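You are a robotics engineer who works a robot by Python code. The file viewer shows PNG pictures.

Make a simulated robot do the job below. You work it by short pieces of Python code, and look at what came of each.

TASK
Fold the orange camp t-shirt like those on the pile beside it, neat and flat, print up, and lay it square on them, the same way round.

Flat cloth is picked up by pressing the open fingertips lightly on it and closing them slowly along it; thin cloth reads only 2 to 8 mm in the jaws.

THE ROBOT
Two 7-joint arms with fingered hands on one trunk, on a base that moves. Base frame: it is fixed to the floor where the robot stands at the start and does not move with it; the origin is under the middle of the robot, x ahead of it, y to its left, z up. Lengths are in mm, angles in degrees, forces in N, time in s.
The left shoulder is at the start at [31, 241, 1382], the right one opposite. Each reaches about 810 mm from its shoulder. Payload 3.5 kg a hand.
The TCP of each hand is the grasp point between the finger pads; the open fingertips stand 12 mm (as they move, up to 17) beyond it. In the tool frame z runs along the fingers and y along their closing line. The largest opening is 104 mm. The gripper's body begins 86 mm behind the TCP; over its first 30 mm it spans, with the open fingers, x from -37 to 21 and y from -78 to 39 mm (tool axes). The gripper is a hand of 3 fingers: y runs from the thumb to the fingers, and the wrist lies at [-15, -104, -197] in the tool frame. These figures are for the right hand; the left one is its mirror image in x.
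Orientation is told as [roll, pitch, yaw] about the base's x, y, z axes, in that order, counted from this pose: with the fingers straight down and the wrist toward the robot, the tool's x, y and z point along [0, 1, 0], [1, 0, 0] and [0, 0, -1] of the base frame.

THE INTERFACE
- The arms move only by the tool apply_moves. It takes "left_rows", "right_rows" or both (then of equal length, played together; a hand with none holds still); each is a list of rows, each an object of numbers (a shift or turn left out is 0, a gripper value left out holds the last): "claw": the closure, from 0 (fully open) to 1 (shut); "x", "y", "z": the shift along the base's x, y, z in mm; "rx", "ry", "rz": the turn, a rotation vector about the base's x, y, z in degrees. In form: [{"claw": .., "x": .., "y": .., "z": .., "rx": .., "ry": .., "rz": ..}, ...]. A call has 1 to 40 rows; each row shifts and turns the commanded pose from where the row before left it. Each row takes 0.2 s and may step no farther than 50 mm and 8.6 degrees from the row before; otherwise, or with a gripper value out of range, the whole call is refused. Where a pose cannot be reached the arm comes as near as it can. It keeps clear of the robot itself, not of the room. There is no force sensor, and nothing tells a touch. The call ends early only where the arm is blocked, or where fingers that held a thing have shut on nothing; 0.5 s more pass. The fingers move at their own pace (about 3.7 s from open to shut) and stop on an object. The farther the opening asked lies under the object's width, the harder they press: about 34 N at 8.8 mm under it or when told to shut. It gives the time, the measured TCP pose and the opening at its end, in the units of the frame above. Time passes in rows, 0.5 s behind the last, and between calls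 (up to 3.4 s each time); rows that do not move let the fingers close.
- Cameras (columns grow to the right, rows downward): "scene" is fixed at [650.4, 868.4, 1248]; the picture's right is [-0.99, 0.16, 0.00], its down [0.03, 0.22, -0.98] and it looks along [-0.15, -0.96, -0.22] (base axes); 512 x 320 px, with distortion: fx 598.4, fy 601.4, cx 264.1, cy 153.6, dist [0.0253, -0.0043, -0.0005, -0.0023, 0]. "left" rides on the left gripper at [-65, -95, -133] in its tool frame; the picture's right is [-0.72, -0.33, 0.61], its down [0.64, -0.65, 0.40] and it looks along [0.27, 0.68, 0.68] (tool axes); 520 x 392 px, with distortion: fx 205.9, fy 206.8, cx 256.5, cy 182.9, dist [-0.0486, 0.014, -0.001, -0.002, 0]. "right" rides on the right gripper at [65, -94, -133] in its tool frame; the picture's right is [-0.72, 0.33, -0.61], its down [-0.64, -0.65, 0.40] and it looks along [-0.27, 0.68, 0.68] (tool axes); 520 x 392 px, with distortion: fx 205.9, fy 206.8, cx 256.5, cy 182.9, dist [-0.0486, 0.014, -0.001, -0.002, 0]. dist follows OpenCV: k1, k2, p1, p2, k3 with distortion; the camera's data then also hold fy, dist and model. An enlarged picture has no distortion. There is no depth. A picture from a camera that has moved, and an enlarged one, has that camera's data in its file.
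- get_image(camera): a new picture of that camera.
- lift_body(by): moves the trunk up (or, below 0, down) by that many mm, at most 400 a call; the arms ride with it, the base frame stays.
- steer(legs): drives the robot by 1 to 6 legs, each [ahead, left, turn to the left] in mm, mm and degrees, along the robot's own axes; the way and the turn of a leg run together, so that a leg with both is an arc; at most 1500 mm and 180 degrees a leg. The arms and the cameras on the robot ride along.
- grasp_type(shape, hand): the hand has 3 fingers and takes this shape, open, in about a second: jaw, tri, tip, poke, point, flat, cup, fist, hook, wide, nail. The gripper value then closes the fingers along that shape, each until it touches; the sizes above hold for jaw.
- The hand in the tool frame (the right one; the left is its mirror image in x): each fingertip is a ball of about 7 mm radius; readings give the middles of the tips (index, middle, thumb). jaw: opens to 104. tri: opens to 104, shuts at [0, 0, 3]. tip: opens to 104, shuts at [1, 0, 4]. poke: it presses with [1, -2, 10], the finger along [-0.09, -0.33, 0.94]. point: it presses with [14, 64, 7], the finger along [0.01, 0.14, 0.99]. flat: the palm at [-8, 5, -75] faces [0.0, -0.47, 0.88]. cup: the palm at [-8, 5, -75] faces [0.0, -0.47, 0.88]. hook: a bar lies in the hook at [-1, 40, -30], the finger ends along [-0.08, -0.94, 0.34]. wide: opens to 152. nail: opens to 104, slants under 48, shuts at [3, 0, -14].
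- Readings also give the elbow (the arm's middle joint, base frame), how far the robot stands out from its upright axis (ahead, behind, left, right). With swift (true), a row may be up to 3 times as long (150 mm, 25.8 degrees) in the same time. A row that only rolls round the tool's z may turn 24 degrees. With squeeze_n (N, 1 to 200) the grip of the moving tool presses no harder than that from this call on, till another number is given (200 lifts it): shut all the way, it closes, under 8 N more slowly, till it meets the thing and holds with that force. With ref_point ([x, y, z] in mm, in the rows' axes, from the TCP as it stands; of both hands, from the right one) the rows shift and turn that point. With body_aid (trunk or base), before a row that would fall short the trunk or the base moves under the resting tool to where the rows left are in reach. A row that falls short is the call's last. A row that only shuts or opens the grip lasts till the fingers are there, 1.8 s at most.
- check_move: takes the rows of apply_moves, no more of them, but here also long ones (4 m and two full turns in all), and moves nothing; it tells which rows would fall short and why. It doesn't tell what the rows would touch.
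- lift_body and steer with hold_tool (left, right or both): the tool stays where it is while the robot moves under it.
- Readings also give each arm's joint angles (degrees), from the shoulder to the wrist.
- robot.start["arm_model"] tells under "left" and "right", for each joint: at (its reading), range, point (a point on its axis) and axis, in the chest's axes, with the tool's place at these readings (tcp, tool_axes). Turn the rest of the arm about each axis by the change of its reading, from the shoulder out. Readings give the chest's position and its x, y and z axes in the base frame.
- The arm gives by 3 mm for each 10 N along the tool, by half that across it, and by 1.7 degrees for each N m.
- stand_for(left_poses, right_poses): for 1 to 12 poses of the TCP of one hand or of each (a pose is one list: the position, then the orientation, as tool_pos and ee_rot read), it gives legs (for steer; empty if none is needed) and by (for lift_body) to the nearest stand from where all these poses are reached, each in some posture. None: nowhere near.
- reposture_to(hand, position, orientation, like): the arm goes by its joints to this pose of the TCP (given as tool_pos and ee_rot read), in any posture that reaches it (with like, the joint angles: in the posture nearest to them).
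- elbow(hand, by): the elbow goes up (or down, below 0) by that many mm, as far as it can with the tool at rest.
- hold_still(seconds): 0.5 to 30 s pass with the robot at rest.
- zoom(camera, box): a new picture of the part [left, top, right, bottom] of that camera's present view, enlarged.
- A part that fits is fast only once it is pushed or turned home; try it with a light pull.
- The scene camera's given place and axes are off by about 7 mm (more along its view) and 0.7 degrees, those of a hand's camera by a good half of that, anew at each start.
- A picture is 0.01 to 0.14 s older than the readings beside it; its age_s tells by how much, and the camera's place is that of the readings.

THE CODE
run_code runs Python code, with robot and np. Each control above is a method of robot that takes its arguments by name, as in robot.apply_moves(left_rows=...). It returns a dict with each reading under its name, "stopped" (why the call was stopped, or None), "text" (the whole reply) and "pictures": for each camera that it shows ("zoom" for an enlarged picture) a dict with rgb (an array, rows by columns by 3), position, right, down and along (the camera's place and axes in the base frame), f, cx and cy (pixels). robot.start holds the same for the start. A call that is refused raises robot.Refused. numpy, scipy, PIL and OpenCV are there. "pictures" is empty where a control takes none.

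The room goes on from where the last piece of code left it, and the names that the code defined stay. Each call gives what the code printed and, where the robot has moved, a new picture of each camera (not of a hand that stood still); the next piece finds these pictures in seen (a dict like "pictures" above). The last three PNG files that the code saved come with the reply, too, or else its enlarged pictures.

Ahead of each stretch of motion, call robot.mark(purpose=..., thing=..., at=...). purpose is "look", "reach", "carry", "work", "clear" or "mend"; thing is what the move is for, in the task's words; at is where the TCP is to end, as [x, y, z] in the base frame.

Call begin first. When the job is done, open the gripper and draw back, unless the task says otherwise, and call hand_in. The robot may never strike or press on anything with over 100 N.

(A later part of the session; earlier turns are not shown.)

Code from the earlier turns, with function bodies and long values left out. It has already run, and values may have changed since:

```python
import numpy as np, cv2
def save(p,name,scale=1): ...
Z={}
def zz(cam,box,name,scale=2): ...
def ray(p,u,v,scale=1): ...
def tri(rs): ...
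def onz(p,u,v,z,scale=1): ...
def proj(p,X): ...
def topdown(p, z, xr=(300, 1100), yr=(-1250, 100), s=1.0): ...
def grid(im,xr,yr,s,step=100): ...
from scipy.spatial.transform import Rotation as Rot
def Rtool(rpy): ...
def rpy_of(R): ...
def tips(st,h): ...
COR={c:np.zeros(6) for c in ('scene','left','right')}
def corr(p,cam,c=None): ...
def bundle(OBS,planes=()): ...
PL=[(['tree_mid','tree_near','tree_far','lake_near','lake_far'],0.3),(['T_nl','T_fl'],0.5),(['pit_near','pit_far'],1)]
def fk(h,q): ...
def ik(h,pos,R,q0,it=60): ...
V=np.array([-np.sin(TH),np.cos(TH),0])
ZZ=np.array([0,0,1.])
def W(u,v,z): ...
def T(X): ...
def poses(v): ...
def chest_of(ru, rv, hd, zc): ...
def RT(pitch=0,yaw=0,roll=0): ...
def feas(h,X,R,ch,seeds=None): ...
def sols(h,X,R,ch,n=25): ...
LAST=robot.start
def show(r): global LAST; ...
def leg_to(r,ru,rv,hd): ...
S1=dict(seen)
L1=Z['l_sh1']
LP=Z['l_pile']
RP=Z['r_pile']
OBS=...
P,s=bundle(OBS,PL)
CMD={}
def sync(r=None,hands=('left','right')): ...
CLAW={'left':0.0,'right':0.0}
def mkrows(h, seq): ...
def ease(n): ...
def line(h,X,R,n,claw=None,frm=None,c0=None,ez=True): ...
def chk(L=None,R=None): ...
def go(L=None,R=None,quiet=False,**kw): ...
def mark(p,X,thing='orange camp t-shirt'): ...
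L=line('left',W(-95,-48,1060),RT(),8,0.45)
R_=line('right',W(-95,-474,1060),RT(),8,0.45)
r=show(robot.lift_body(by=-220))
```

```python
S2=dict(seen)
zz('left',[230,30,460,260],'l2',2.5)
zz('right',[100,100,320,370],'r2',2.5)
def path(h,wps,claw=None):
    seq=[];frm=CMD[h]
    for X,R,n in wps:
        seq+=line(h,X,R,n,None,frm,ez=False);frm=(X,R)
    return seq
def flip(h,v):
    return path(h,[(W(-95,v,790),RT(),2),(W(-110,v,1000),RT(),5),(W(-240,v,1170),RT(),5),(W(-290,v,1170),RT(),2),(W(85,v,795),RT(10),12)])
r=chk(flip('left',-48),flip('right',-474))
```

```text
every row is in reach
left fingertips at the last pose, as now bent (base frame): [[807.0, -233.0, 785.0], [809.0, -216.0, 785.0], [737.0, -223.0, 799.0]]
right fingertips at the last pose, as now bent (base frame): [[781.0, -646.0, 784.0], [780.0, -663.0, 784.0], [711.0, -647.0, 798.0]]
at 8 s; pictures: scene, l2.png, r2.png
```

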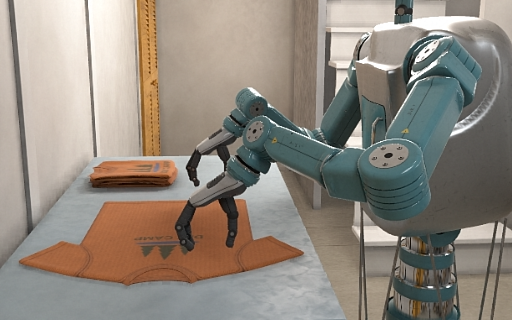

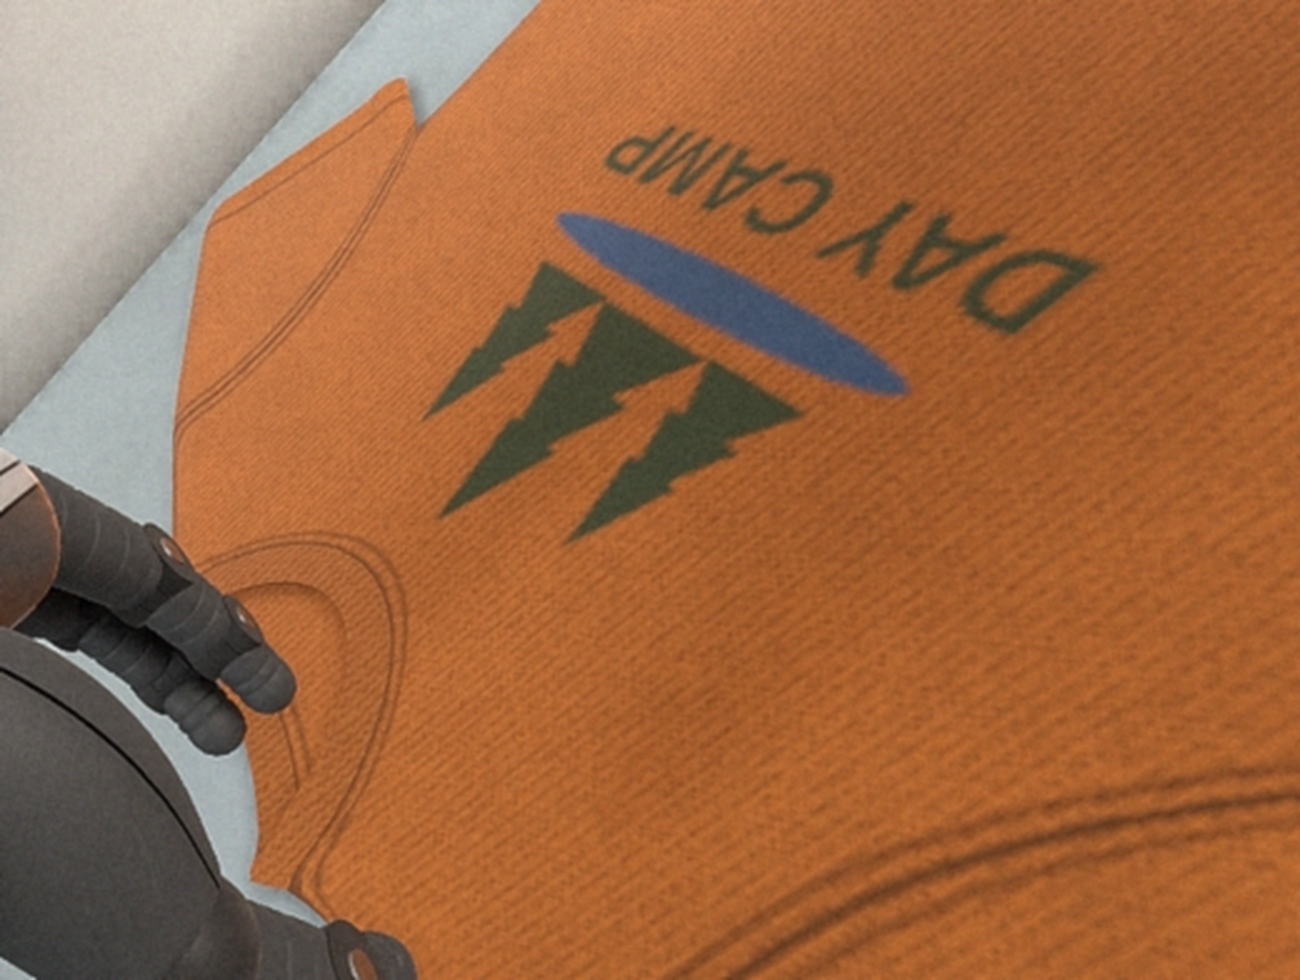

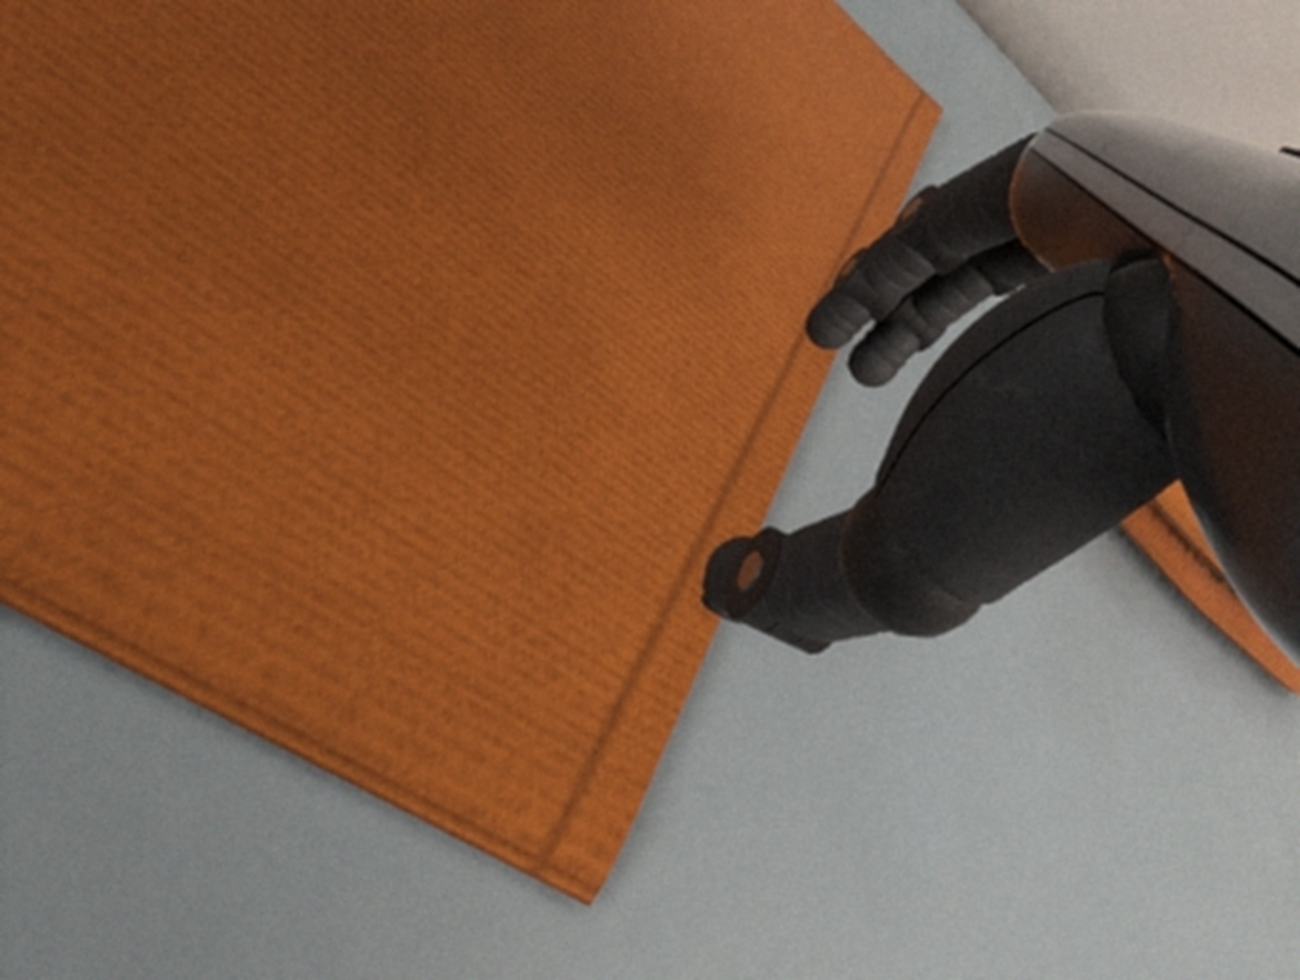

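```python
L2=Z['l2'];R2=Z['r2']
tl=tips(LAST,'left');tr=tips(LAST,'right')
OBS+=[('left',L2,2.5,436,519,'tree_mid',2.5),('left',L2,2.5,563,545,'tree_near',2.5),('left',L2,2.5,422,421,'tree_far',2.5),
('left',L2,2.5,911,390,'lake_near',3),('left',L2,2.5,556,217,'lake_far',3),('left',L2,2.5,417,127,'pit_far',2),('left',L2,2.5,250,880,'collar_near',4),
('right',R2,2.5,592,906,'hem_near',3),('right',R2,2.5,943,109,'hem_far',3),
('left',L2,2.5,268,684,tl[0],5),('left',L2,2.5,217,726,tl[1],5),('right',R2,2.5,830,325,tr[0],4),('right',R2,2.5,873,362,tr[1],4)]
P,s=bundle(OBS,PL)
print(COR)
for k,v in P.items(): print(k,T(v))
```

```text
rms 0.5177862770808076
{'scene': array([-6. , -4.6, 14.7,  0. , -0.4, -0.4]), 'left': array([ 0.1,  0.8,  0.4,  0.1, -0.3,  0.1]), 'right': array([-0.5,  2. ,  0.8,  0.5, -0.6,  0.1])}
T_fl [299.9 147.1 777.8]
T_nl [-313.2  149.6  777.8]
collar_far [ 56.3   2.9 781.2]
collar_near [-61.6   2.4 781.7]
hem_far [ 178.8 -496.3  784.2]
hem_near [-184.  -498.4  783.7]
lake_far [  65.3 -197.5  783.1]
lake_near [ -70.6 -199.3  783.2]
p_colR [ 262.2 -774.7  807.4]
p_foldL [  23.  -636.7  810.2]
p_foldL0 [  21.9 -637.6  788.9]
p_foldR [  20.2 -812.9  806.9]
p_ll [  69.2 -658.9  820.1]
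p_lr [  69.9 -789.1  817.7]
p_shL [ 231.2 -624.6  812.7]
p_shR [ 237.5 -820.4  814.9]
p_tl [ 138.3 -684.   815.6]
p_tm [ 160.9 -722.5  815.8]
p_tr [ 143.6 -761.   814.3]
pit_far [ 181.4 -204.3  781.9]
pit_near [-186.1 -205.8  781.2]
slv_far_low [ 221.1 -218.8  783.5]
slv_far_top [ 278.  -116.7  783.1]
slv_near_low [-223.4 -218.8  785.6]
slv_near_top [-285.3 -121.5  782.8]
tree_far [  36.2 -122.2  783.2]
tree_mid [  -2.8 -105.1  783.2]
tree_near [ -42.1 -125.9  783.1]
at 8 s; pictures: none, as the robot has not moved
```

```python
mark('reach',W(-95,-474,790))
r=go(line('left',W(-95,-46,790),RT(),5),line('right',W(-95,-475,790),RT(),5))
```

```text
t 9.6 stopped None base [78.8, -401.9, -3.6] chest [135.5, -406.4, 1162.6]
left T [-95.  -46.5 793.2] rot [-0.1, -0.3, -3.4] gap 57.4 tips [[-5.6, 34.8, 3.8], [11.3, 36.4, 3.9], [0.4, -37.7, 3.1]] q [48.2, 50.3, -60.9, 114.8, 24.8, -70.8, 62.0] elb [330.0, 38.0, 1003.0]
right T [ -94.6 -474.7  793.4] rot [0.1, -0.4, -3.8] gap 57.0 tips [[5.9, 36.1, 4.1], [-11.3, 34.9, 4.1], [-0.2, -36.8, 3.7]] q [22.0, 20.4, -20.3, 114.3, 8.9, -83.7, 26.3] elb [222.0, -750.0, 886.0]
left err [ 0.  -0.5  3.2]
right err [0.4 0.3 3.4]
at 10 s; pictures: scene, right, left
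```

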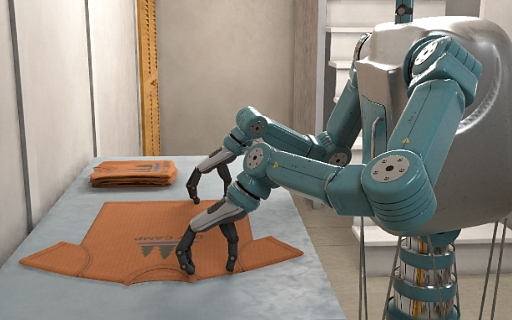

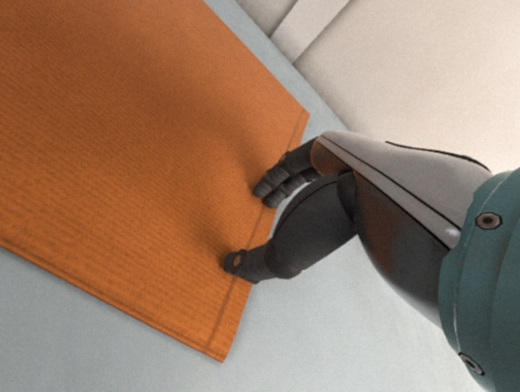

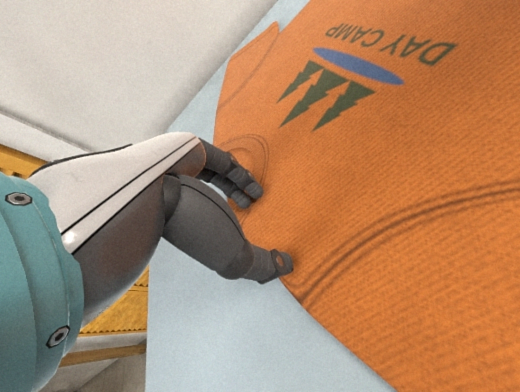

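```python
def closeseq(h,n=12,dz=1.0,c1=1.0):
    X,R=CMD[h];s=line(h,X+ZZ*dz,R,n,c1,ez=False);return s+[(s[-1][0],R,c1)]*2
r=go(closeseq('left'),closeseq('right'))
zz('left',[190,140,330,280],'a',2)
zz('right',[190,140,330,280],'b',2)
zz('scene',[140,180,280,300],'c',2.5)
```

```text
t 14.4 stopped None base [78.8, -401.9, -3.6] chest [136.0, -406.4, 1162.3]
left T [-95.4 -46.6 792.5] rot [-0.1, -0.1, -3.4] gap 7.7 tips [[-4.7, 10.9, 2.9], [10.3, 10.4, 2.9], [-0.6, -3.7, 0.9]] q [48.2, 50.3, -60.9, 114.8, 25.0, -70.9, 61.9] elb [330.0, 38.0, 1002.0]
right T [ -94.6 -475.1  793.4] rot [0.1, -0.4, -3.7] gap 5.9 tips [[6.2, 10.2, 3.5], [-11.2, 8.7, 1.8], [1.3, -4.0, 0.8]] q [22.0, 20.5, -20.2, 114.5, 9.0, -83.8, 26.2] elb [222.0, -750.0, 886.0]
left err [-0.4 -0.6  1.5]
right err [ 0.4 -0.1  2.4]
at 14 s; pictures: scene, right, left, a.png, b.png, c.png
```

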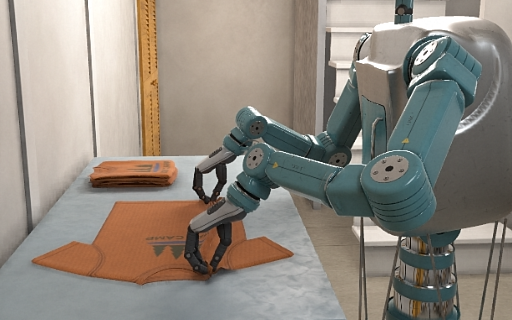

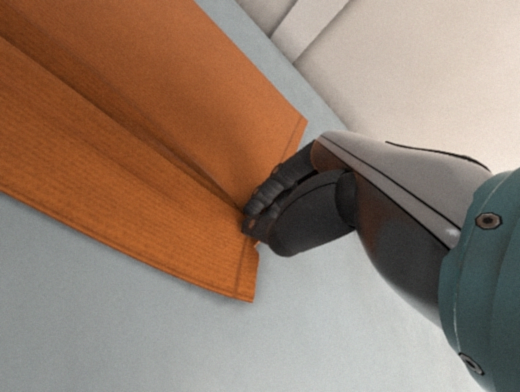

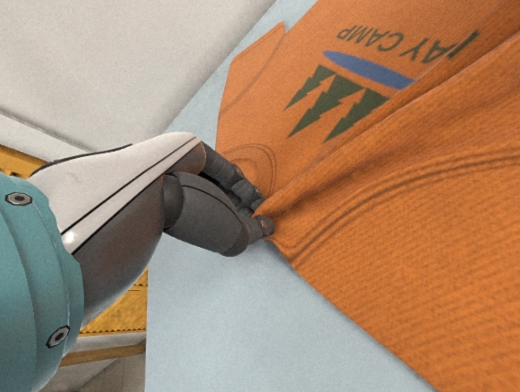

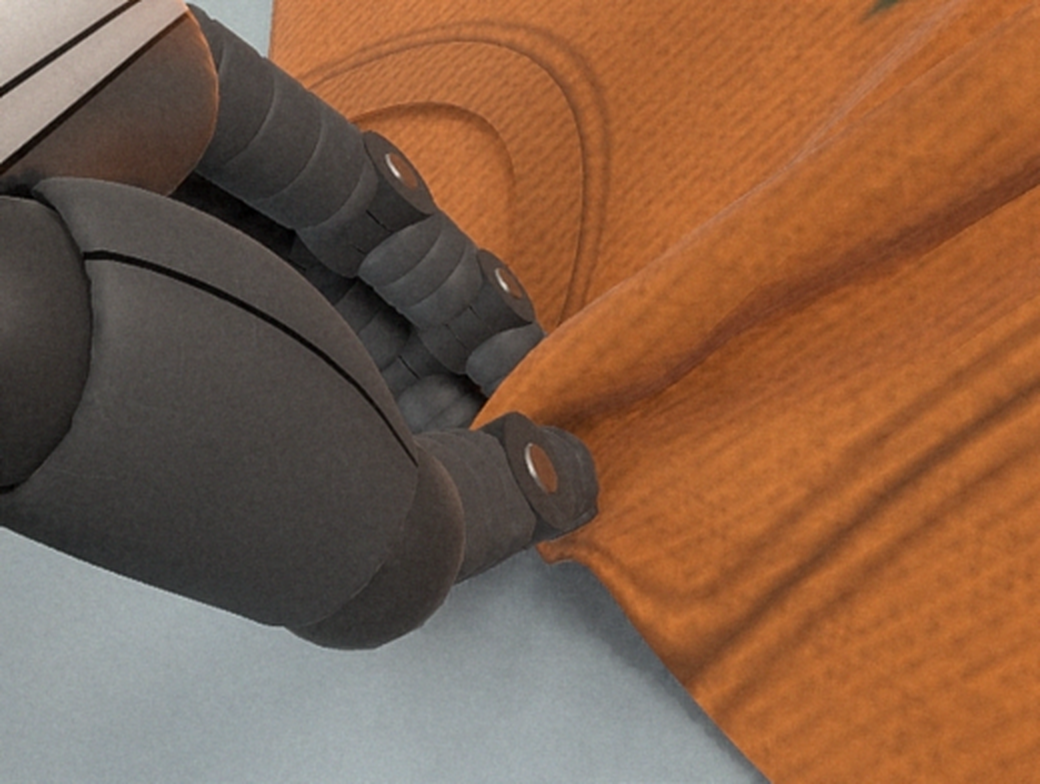

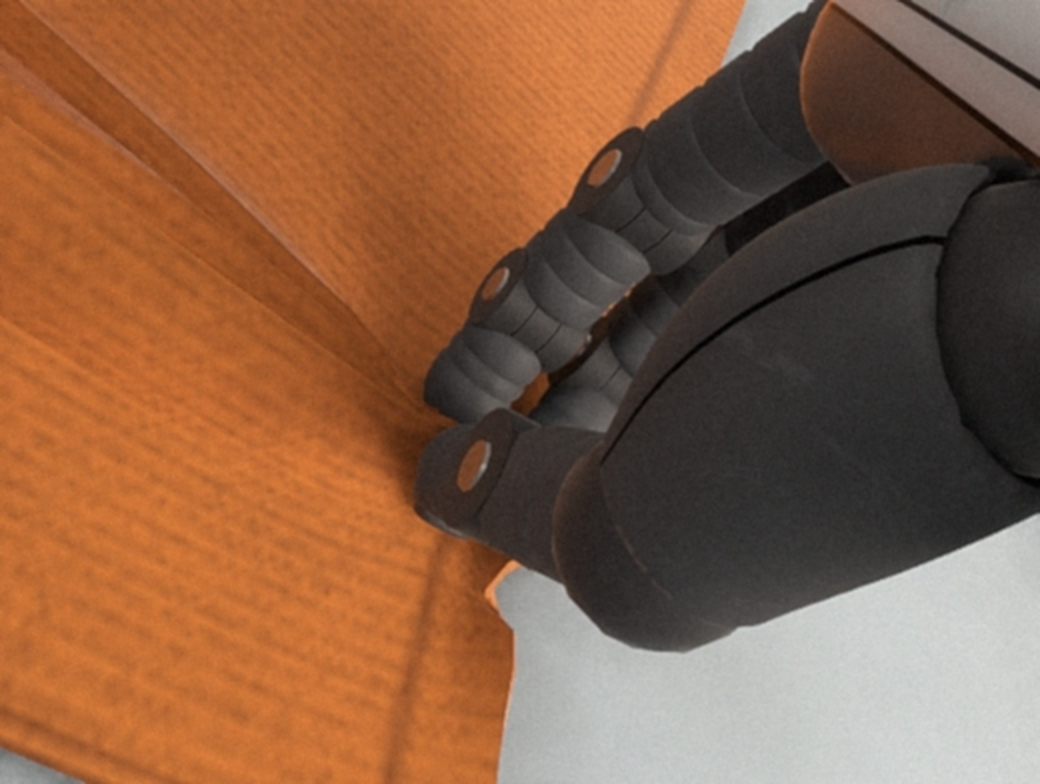

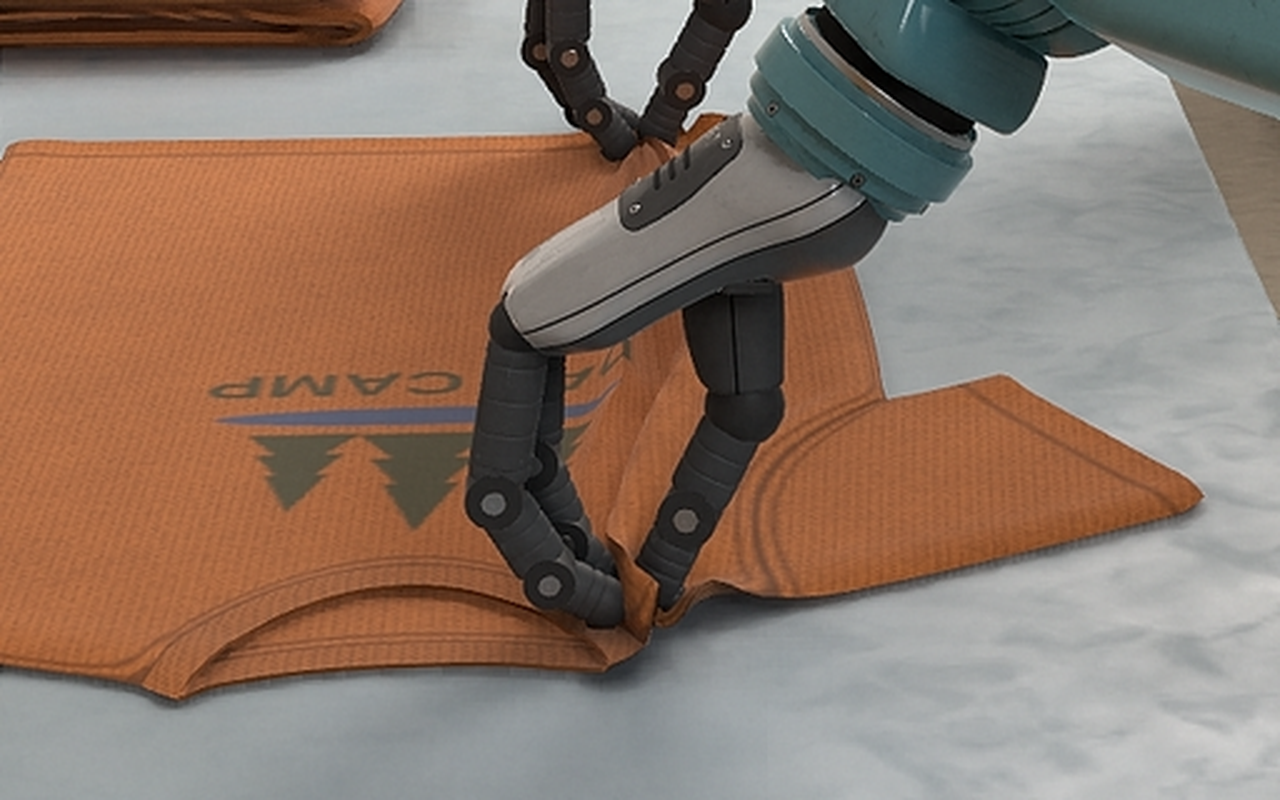

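```python
mark('work',W(-100,-475,870))
r=go(line('left',W(-97,-46,860),RT(),5),line('right',W(-97,-475,860),RT(),5))
zz('right',[150,120,350,320],'b',2)
zz('scene',[60,150,310,300],'c',2.5)
```

```text
t 16.0 stopped None base [78.8, -401.9, -3.6] chest [136.6, -406.5, 1162.4]
left T [-97.4 -46.6 859.8] rot [0.0, 0.1, -3.4] gap 7.3 tips [[-4.7, 10.9, 2.9], [10.3, 10.4, 2.9], [-0.6, -3.7, 0.9]] q [55.1, 52.6, -57.9, 121.7, 33.6, -79.7, 60.8] elb [342.0, 46.0, 1028.0]
right T [ -97.5 -475.2  859.2] rot [0.1, -0.1, -3.7] gap 1.8 tips [[7.0, 6.9, 2.9], [-12.1, 7.3, 2.5], [-1.1, -2.8, 0.9]] q [28.5, 20.2, -18.4, 121.4, 12.5, -97.1, 25.9] elb [252.0, -751.0, 897.0]
left err [-0.4 -0.6 -0.2]
right err [-0.5 -0.2 -0.8]
at 16 s; pictures: scene, right, left, b.png, c.png
```

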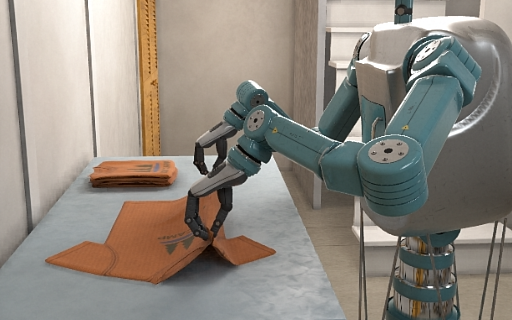

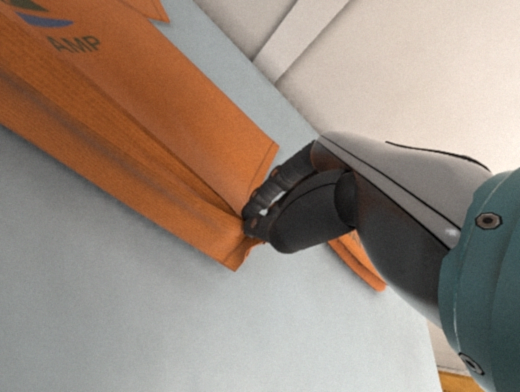

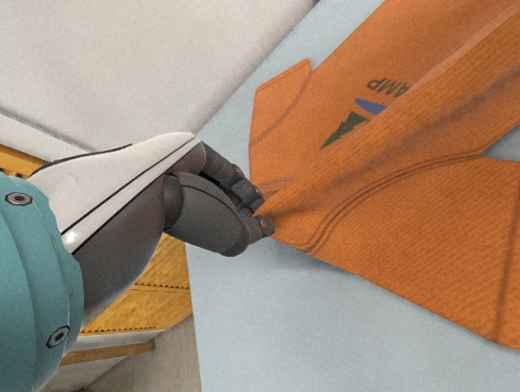

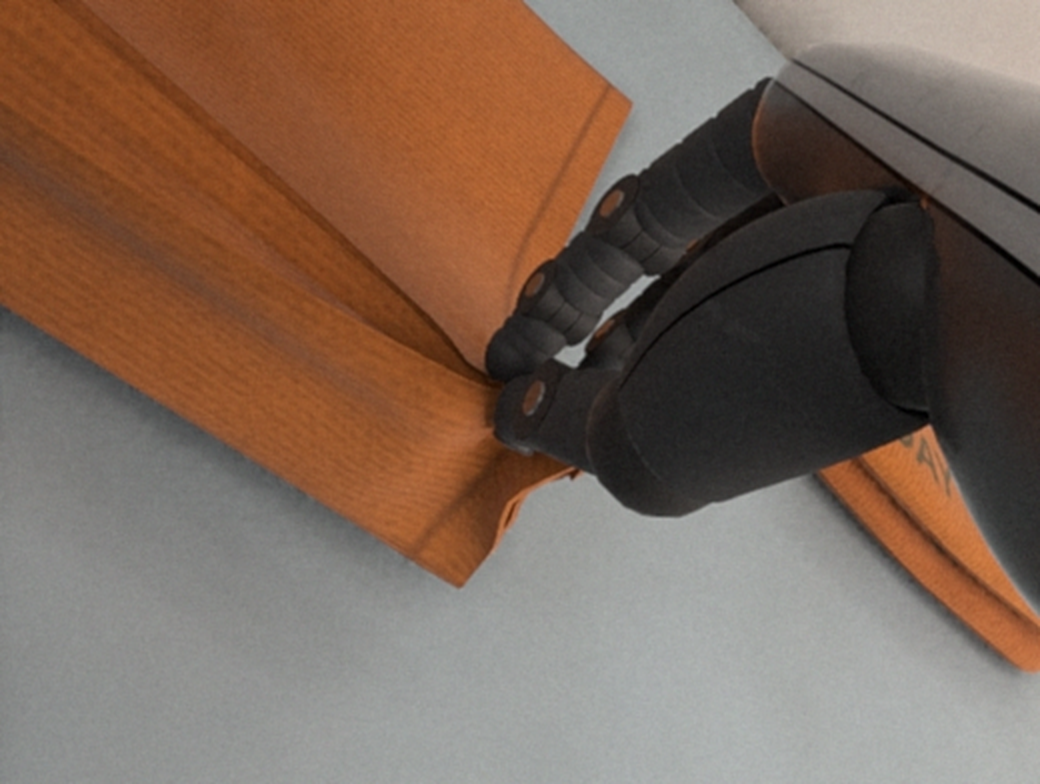

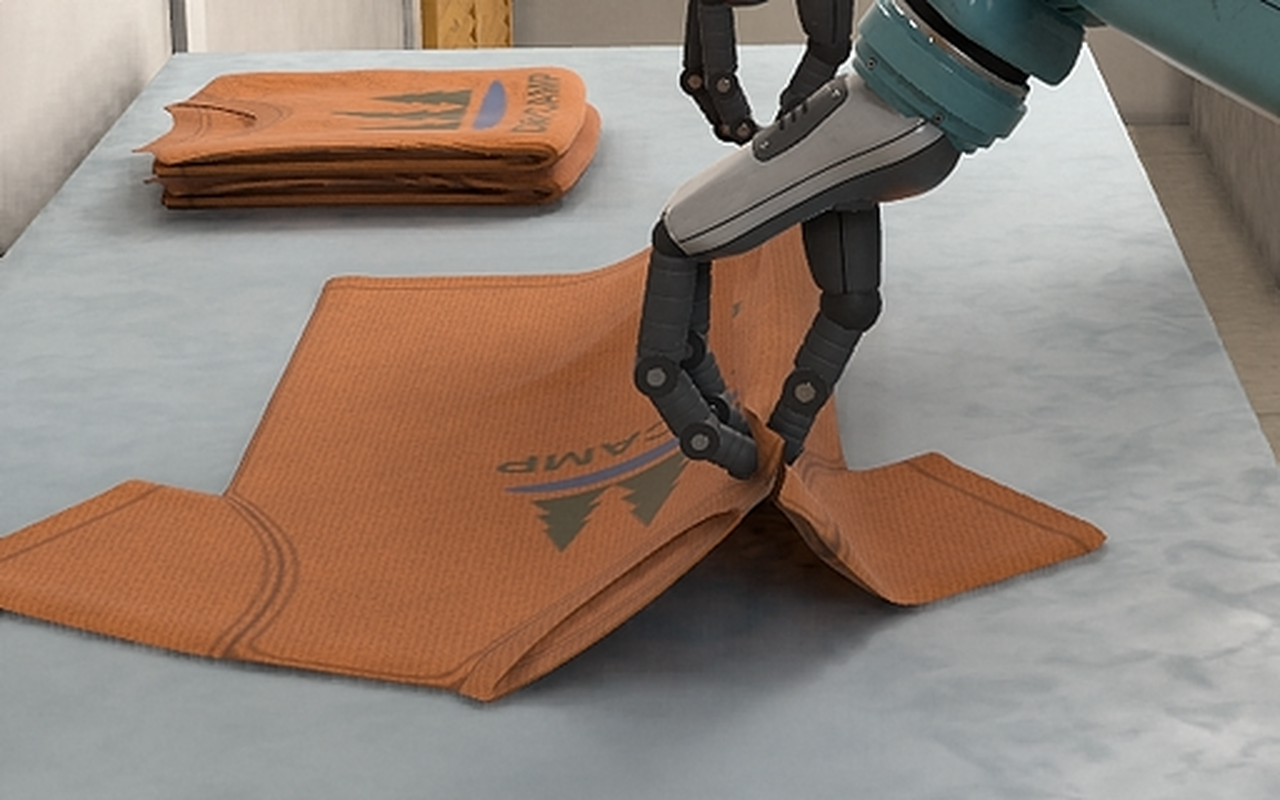

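```python
zz('right',[215,185,295,275],'b',2)
zz('left',[330,0,520,150],'a',2)
zz('scene',[175,150,245,230],'c',2.5)
```

```text
at 16 s; pictures: b.png, a.png, c.png
```

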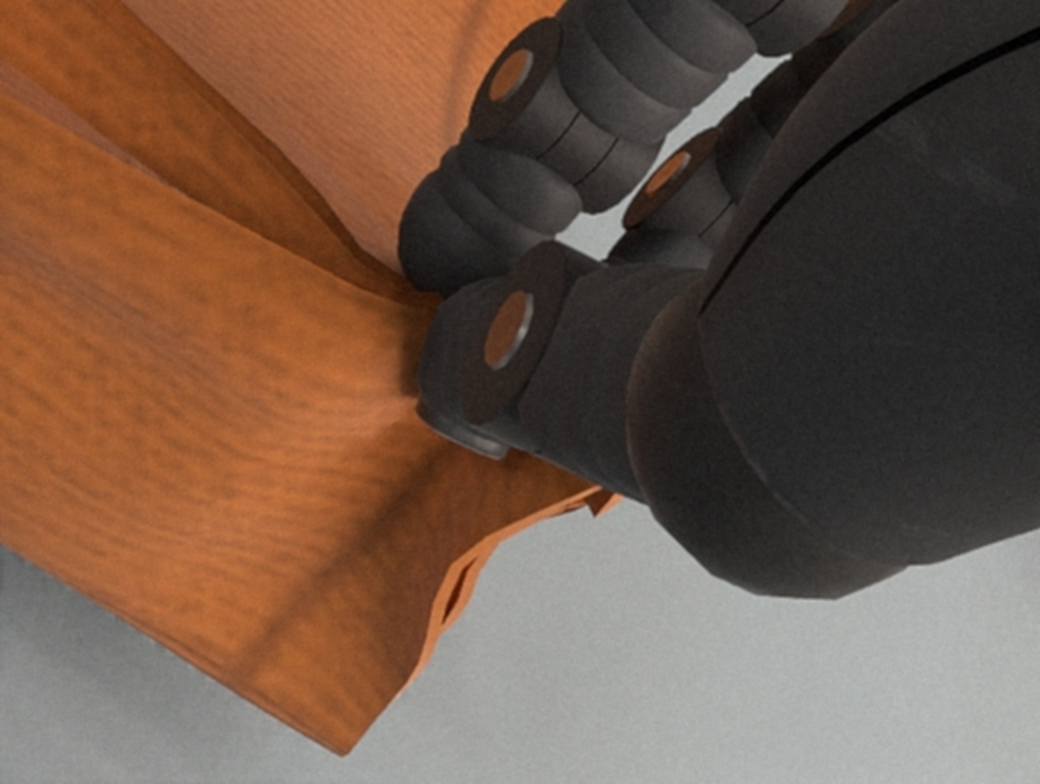

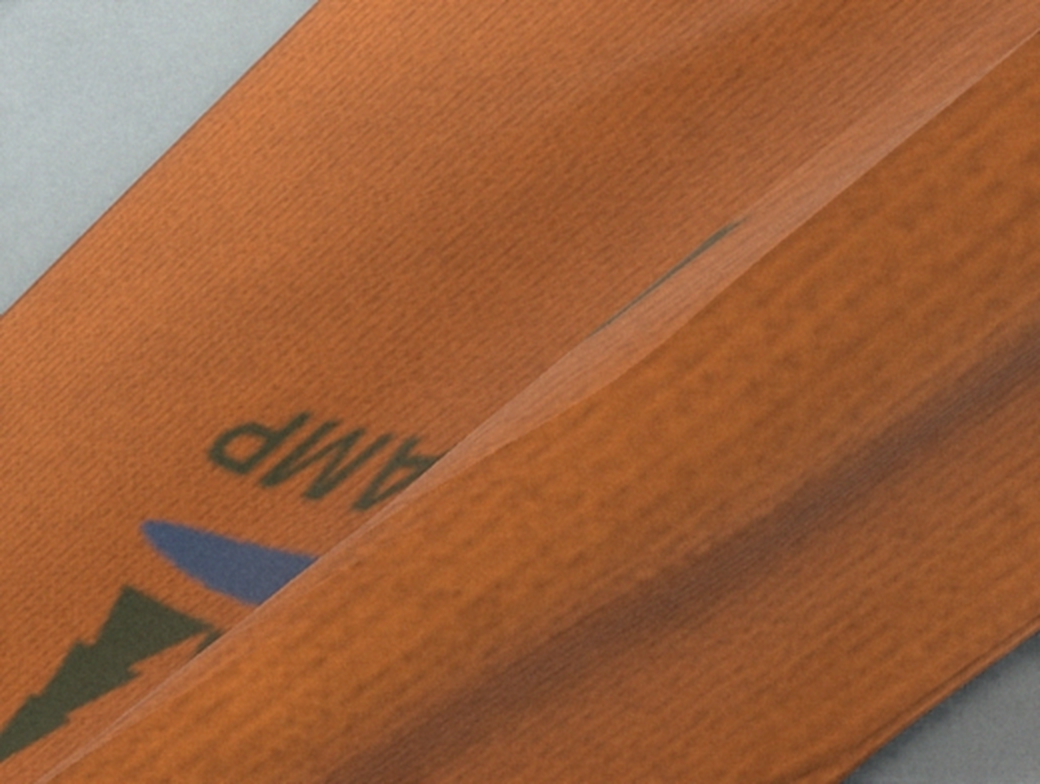

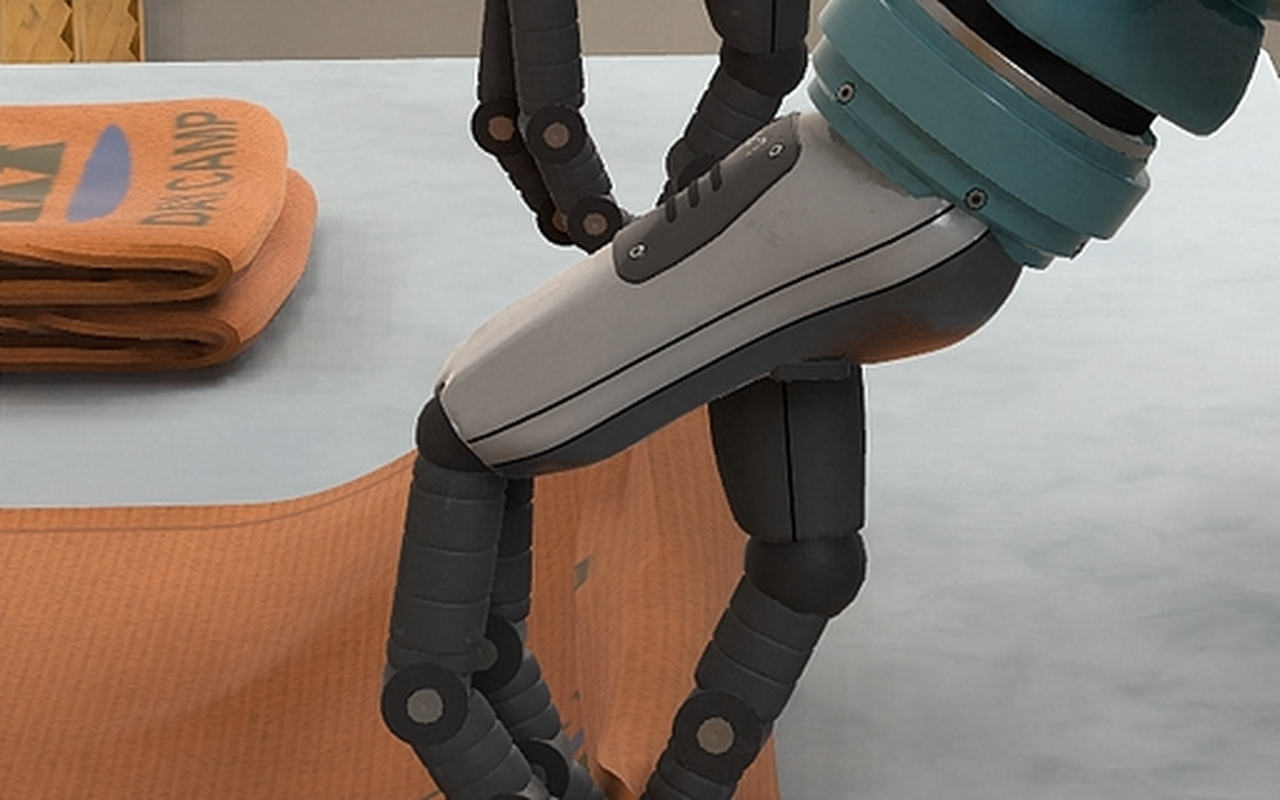

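```python
mark('work',W(-125,-473,1000))
r=go(line('left',W(-125,-47,1000),RT(),7),line('right',W(-125,-473,1000),RT(),7))
zz('right',[215,185,295,275],'b',2)
zz('scene',[40,90,310,300],'c',2.5)
```

```text
t 18.1 stopped None base [78.8, -401.9, -3.6] chest [136.8, -406.4, 1162.3]
left T [-125.6  -47.3  999.8] rot [-0.1, 0.1, -3.5] gap 7.3 tips [[-4.7, 10.9, 2.9], [10.3, 10.4, 2.9], [-0.6, -3.7, 0.9]] q [70.4, 53.0, -47.3, 131.5, 53.5, -99.9, 61.1] elb [370.0, 48.0, 1080.0]
right T [-125.2 -473.2  999.7] rot [-0.2, 0.1, -3.8] gap 1.8 tips [[7.0, 6.9, 2.9], [-12.1, 7.3, 2.5], [-1.1, -2.8, 0.9]] q [57.8, 36.0, -30.7, 130.9, 41.1, -115.3, 50.1] elb [334.0, -826.0, 1009.0]
left err [-0.6 -0.3 -0.2]
right err [-0.2 -0.2 -0.3]
at 19 s; pictures: scene, right, left, b.png, c.png
```

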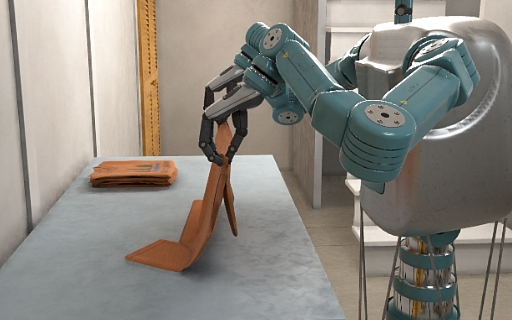

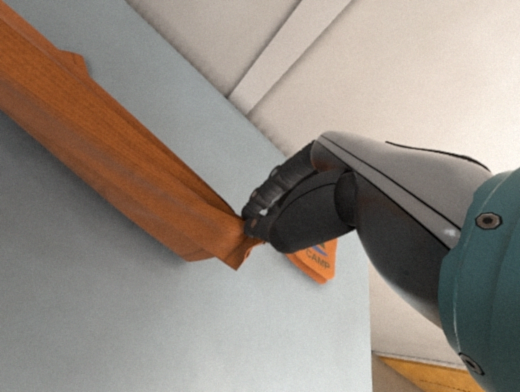

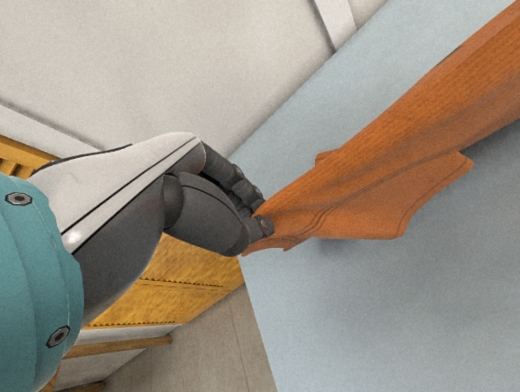

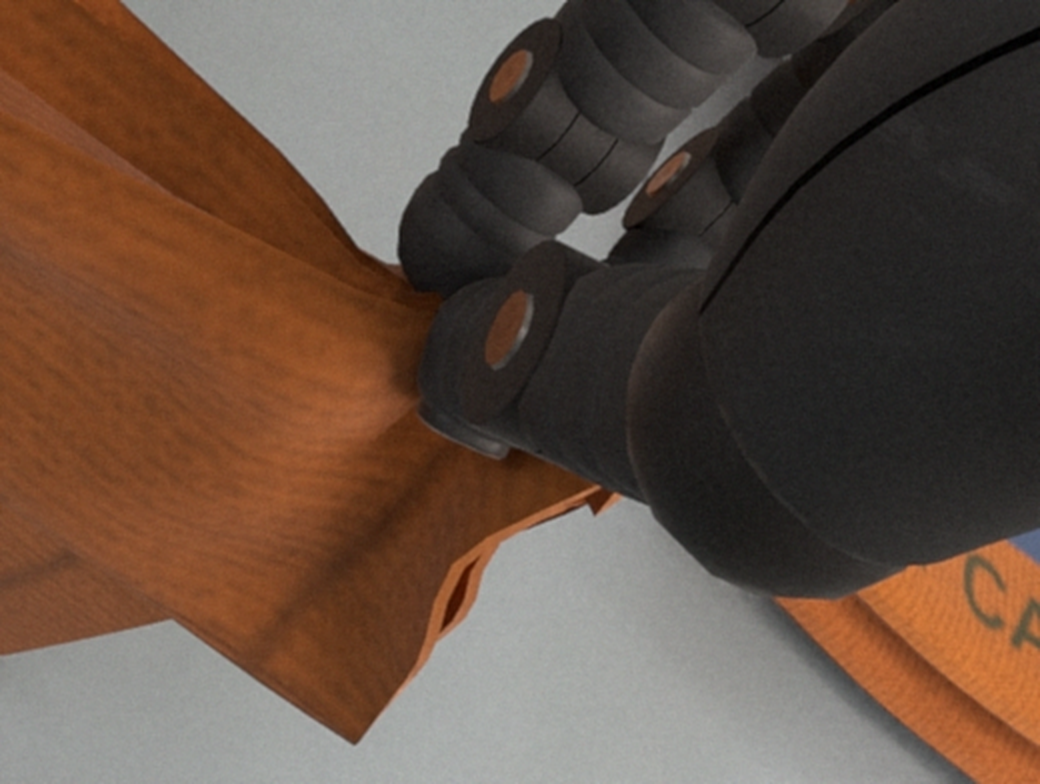

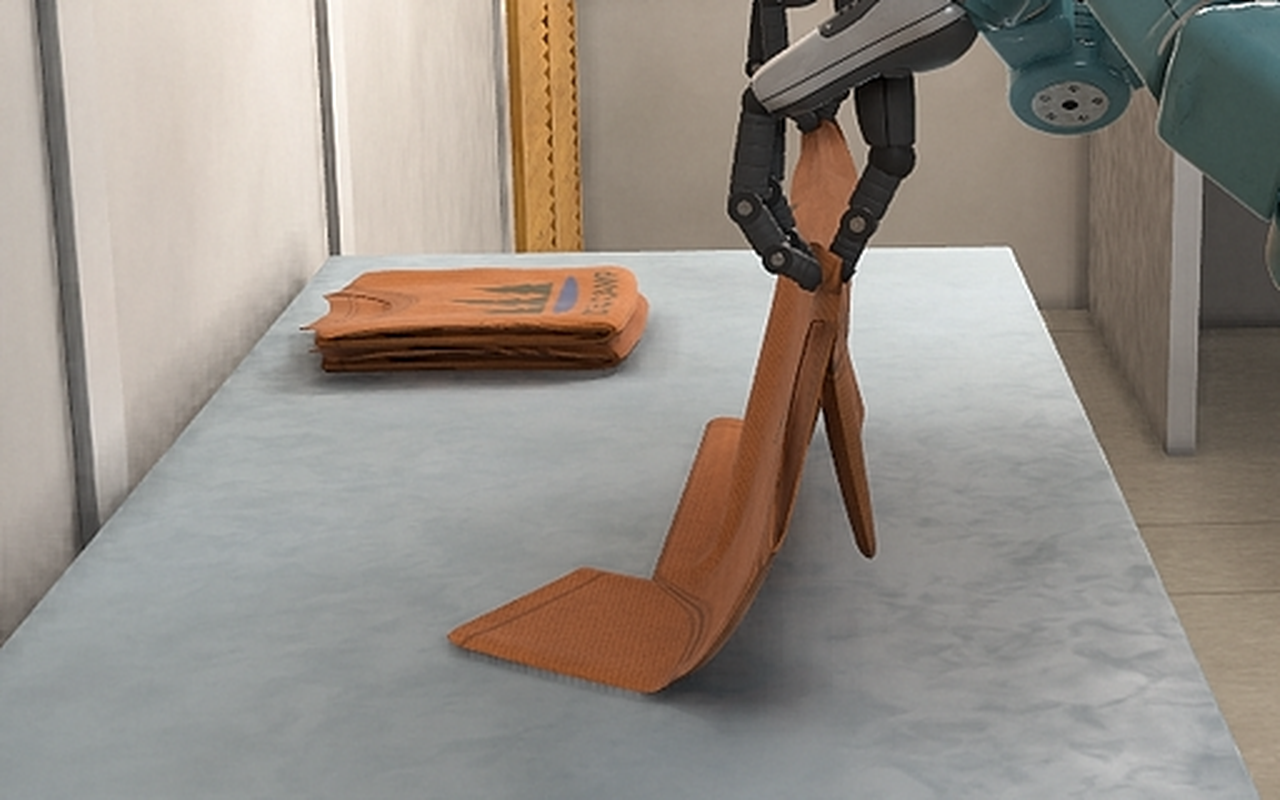

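```python
def spline(h,wps,n,claw=None):
    # wps: list of (X,R); smooth path by arc length, eased
    from scipy.interpolate import PchipInterpolator
    X0,Ra=CMD[h];Xs=np.array([X0]+[w[0] for w in wps])
    rv=np.array([np.zeros(3)]+[Rot.from_matrix(w[1]@Ra.T).as_rotvec() for w in wps])
    d=np.r_[0,np.cumsum(np.linalg.norm(np.diff(Xs,axis=0),axis=1)+50*np.linalg.norm(np.diff(rv,axis=0),axis=1)+1e-3)];d/=d[-1]
    fx=PchipInterpolator(d,Xs);fr=PchipInterpolator(d,rv);c0=CLAW[h]
    return [(fx(t),Rot.from_rotvec(fr(t)).as_matrix()@Ra,None if claw is None else c0+(claw-c0)*(i+1)/n) for i,t in enumerate(np.clip(ease(n),0,1))]
L=spline('left',[(W(-190,-47,1140),RT()),(W(-285,-47,1175),RT())],11)
R_=spline('right',[(W(-190,-473,1140),RT()),(W(-285,-473,1175),RT())],11)
c=robot.check_move(left_rows=mkrows('left',L),right_rows=mkrows('right',R_));print(c['text'])
if 'every row is in reach' in c['text']:
    mark('work',W(-285,-473,1175))
    r=go(L,R_)
    zz('scene',[130,0,430,300],'c',2.5)
```

```text
every row is in reach
left fingertips at the last pose, as now bent (base frame): [[415.0, -206.0, 1172.0], [415.0, -191.0, 1172.0], [400.0, -200.0, 1174.0]]
right fingertips at the last pose, as now bent (base frame): [[384.0, -619.0, 1171.0], [383.0, -639.0, 1172.0], [374.0, -626.0, 1173.0]]
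t 21.8 stopped None base [78.8, -401.9, -3.6] chest [136.8, -406.4, 1162.2]
left T [-285.   -47.5 1174.7] rot [0.0, 0.1, -3.4] gap 7.3 tips [[-4.7, 10.9, 2.9], [10.3, 10.4, 2.9], [-0.6, -3.7, 0.9]] q [134.5, 62.1, -63.6, 140.8, 109.0, -106.3, 81.6] elb [316.0, 78.0, 1263.0]
right T [-285.2 -473.3 1174.2] rot [-0.1, 0.1, -3.8] gap 1.8 tips [[7.2, 6.0, 3.0], [-12.8, 6.7, 2.9], [-1.1, -2.8, 0.9]] q [130.0, 55.8, -59.0, 140.6, 108.1, -109.0, 86.7] elb [280.0, -893.0, 1268.0]
left err [-0.  -0.5 -0.3]
right err [-0.2 -0.3 -0.8]
at 22 s; pictures: scene, right, left, c.png
```

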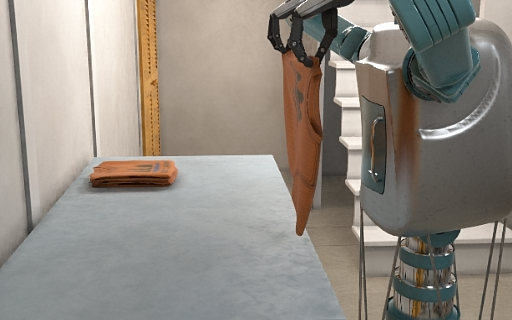

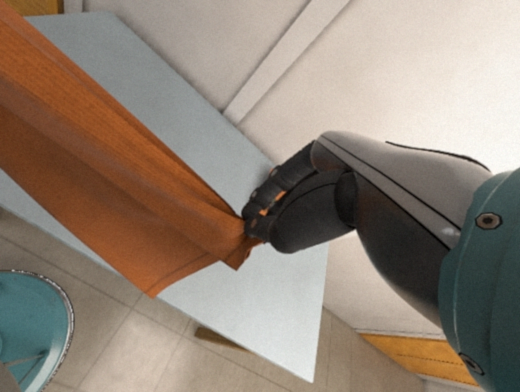

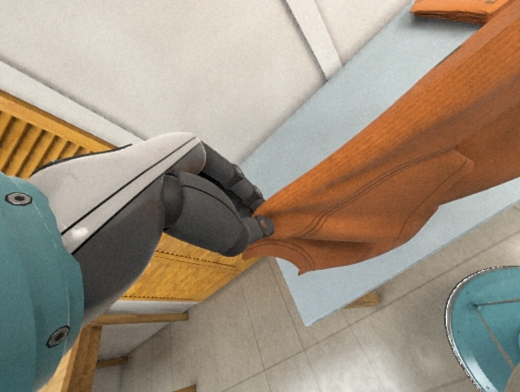

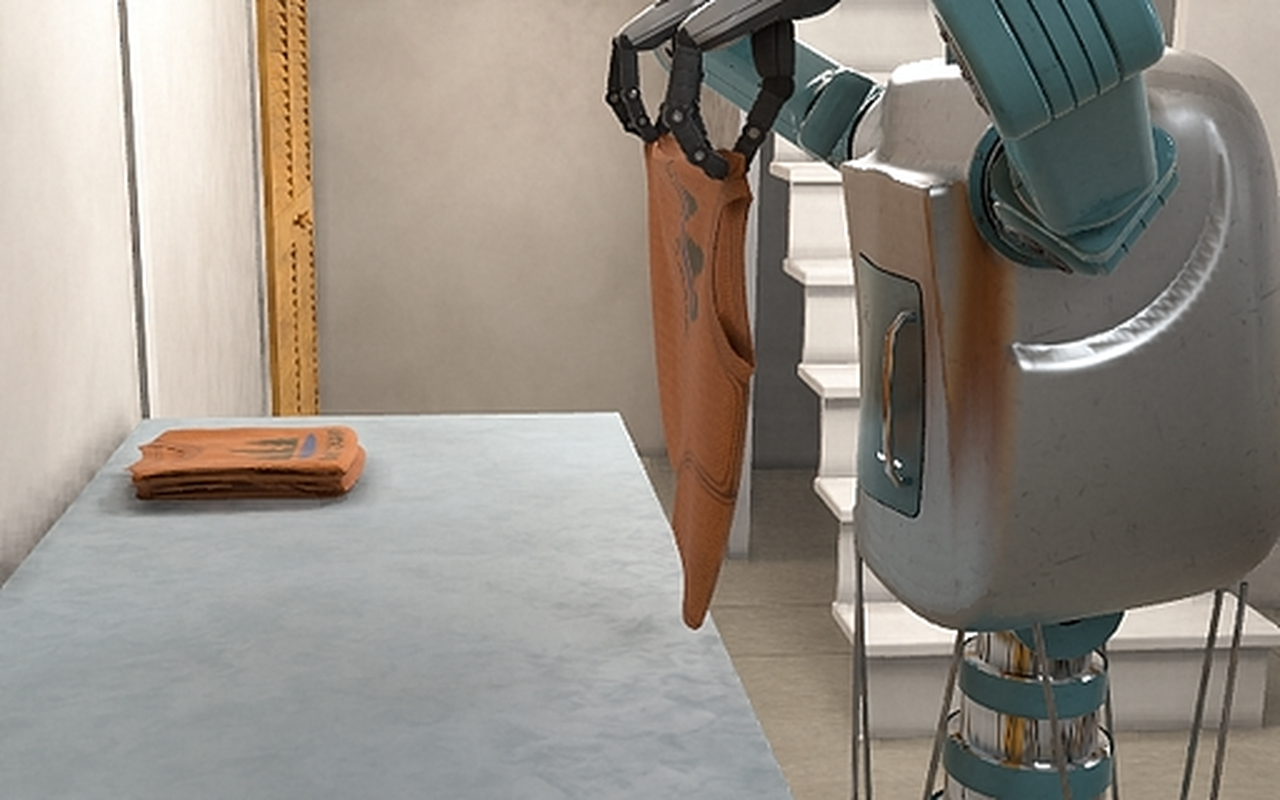

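```python
p=corr(Z['c'],'scene');o,d=ray(p,693,628,2.5);k=(-122-T(o)[1])/(d@V);print('tip',T(o+k*d))
L=spline('left',[(W(-265,-47,1140),RT()),(W(-100,-47,970),RT())],14)
R_=spline('right',[(W(-265,-473,1140),RT()),(W(-100,-473,970),RT())],14)
c=robot.check_move(left_rows=mkrows('left',L),right_rows=mkrows('right',R_));print(c['text'])
if 'every row is in reach' in c['text']:
    mark('work',W(-100,-473,970))
    r=go(L,R_)
    zz('scene',[100,90,370,300],'c',2.5)
```

```text
tip [-275.4 -122.   820.7]
left hand would fall short: row 3, 4, 6 (row 3: joint 4 at its end (1 is at the shoulder); short by 10.0 mm and 0.0 degrees; another posture of the arm reaches the last pose; with body_aid the robot looks for a place from which the rows are in reach)
right hand would fall short: row 4, 6 (row 4: joint 4 at its end (1 is at the shoulder); short by 21.0 mm and 0.0 degrees; another posture of the arm reaches the last pose; with body_aid the robot looks for a place from which the rows are in reach)
left fingertips at the last pose, as now bent (base frame): [[600.0, -218.0, 967.0], [600.0, -203.0, 967.0], [585.0, -213.0, 969.0]]
right fingertips at the last pose, as now bent (base frame): [[568.0, -631.0, 966.0], [568.0, -651.0, 966.0], [558.0, -639.0, 968.0]]
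at 25 s; pictures: scene
```

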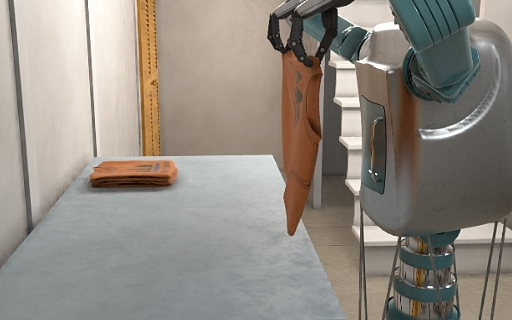

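```python
def lay1(h,v,pp):
    return spline(h,[(W(-265,v,1130),RT(pp*0.7)),(W(-100,v,965),RT(pp))],14)
for pp in (15,22):
    L=lay1('left',-47,pp);R_=lay1('right',-473,pp)
    L2_=L+line('left',W(75,-47,800),RT(pp),8,frm=L[-1][:2]);R2_=R_+line('right',W(75,-473,800),RT(pp),8,frm=R_[-1][:2])
    c=robot.check_move(left_rows=mkrows('left',L2_),right_rows=mkrows('right',R2_));print(pp,c['text'])
```

```text
15 every row is in reach
left fingertips at the last pose, as now bent (base frame): [[773.0, -229.0, 794.0], [773.0, -214.0, 795.0], [759.0, -223.0, 800.0]]
right fingertips at the last pose, as now bent (base frame): [[741.0, -642.0, 795.0], [741.0, -662.0, 795.0], [733.0, -649.0, 799.0]]
22 left hand would fall short: row 22 (row 22: the arm is stretched; short by 4.0 mm and 0.0 degrees; the last pose is in reach with the trunk moved by -100.0 mm; with body_aid the robot looks for a place from which the rows are in reach)
right hand would fall short: row 22 (row 22: the arm is stretched; short by 7.0 mm and 0.0 degrees; the last pose is in reach with the trunk moved by -100.0 mm; with body_aid the robot looks for a place from which the rows are in reach)
left fingertips at the last pose, as now bent (base frame): [[772.0, -229.0, 793.0], [772.0, -214.0, 793.0], [759.0, -223.0, 801.0]]
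right fingertips at the last pose, as now bent (base frame): [[741.0, -642.0, 794.0], [740.0, -662.0, 794.0], [733.0, -649.0, 799.0]]
at 25 s; pictures: scene
```

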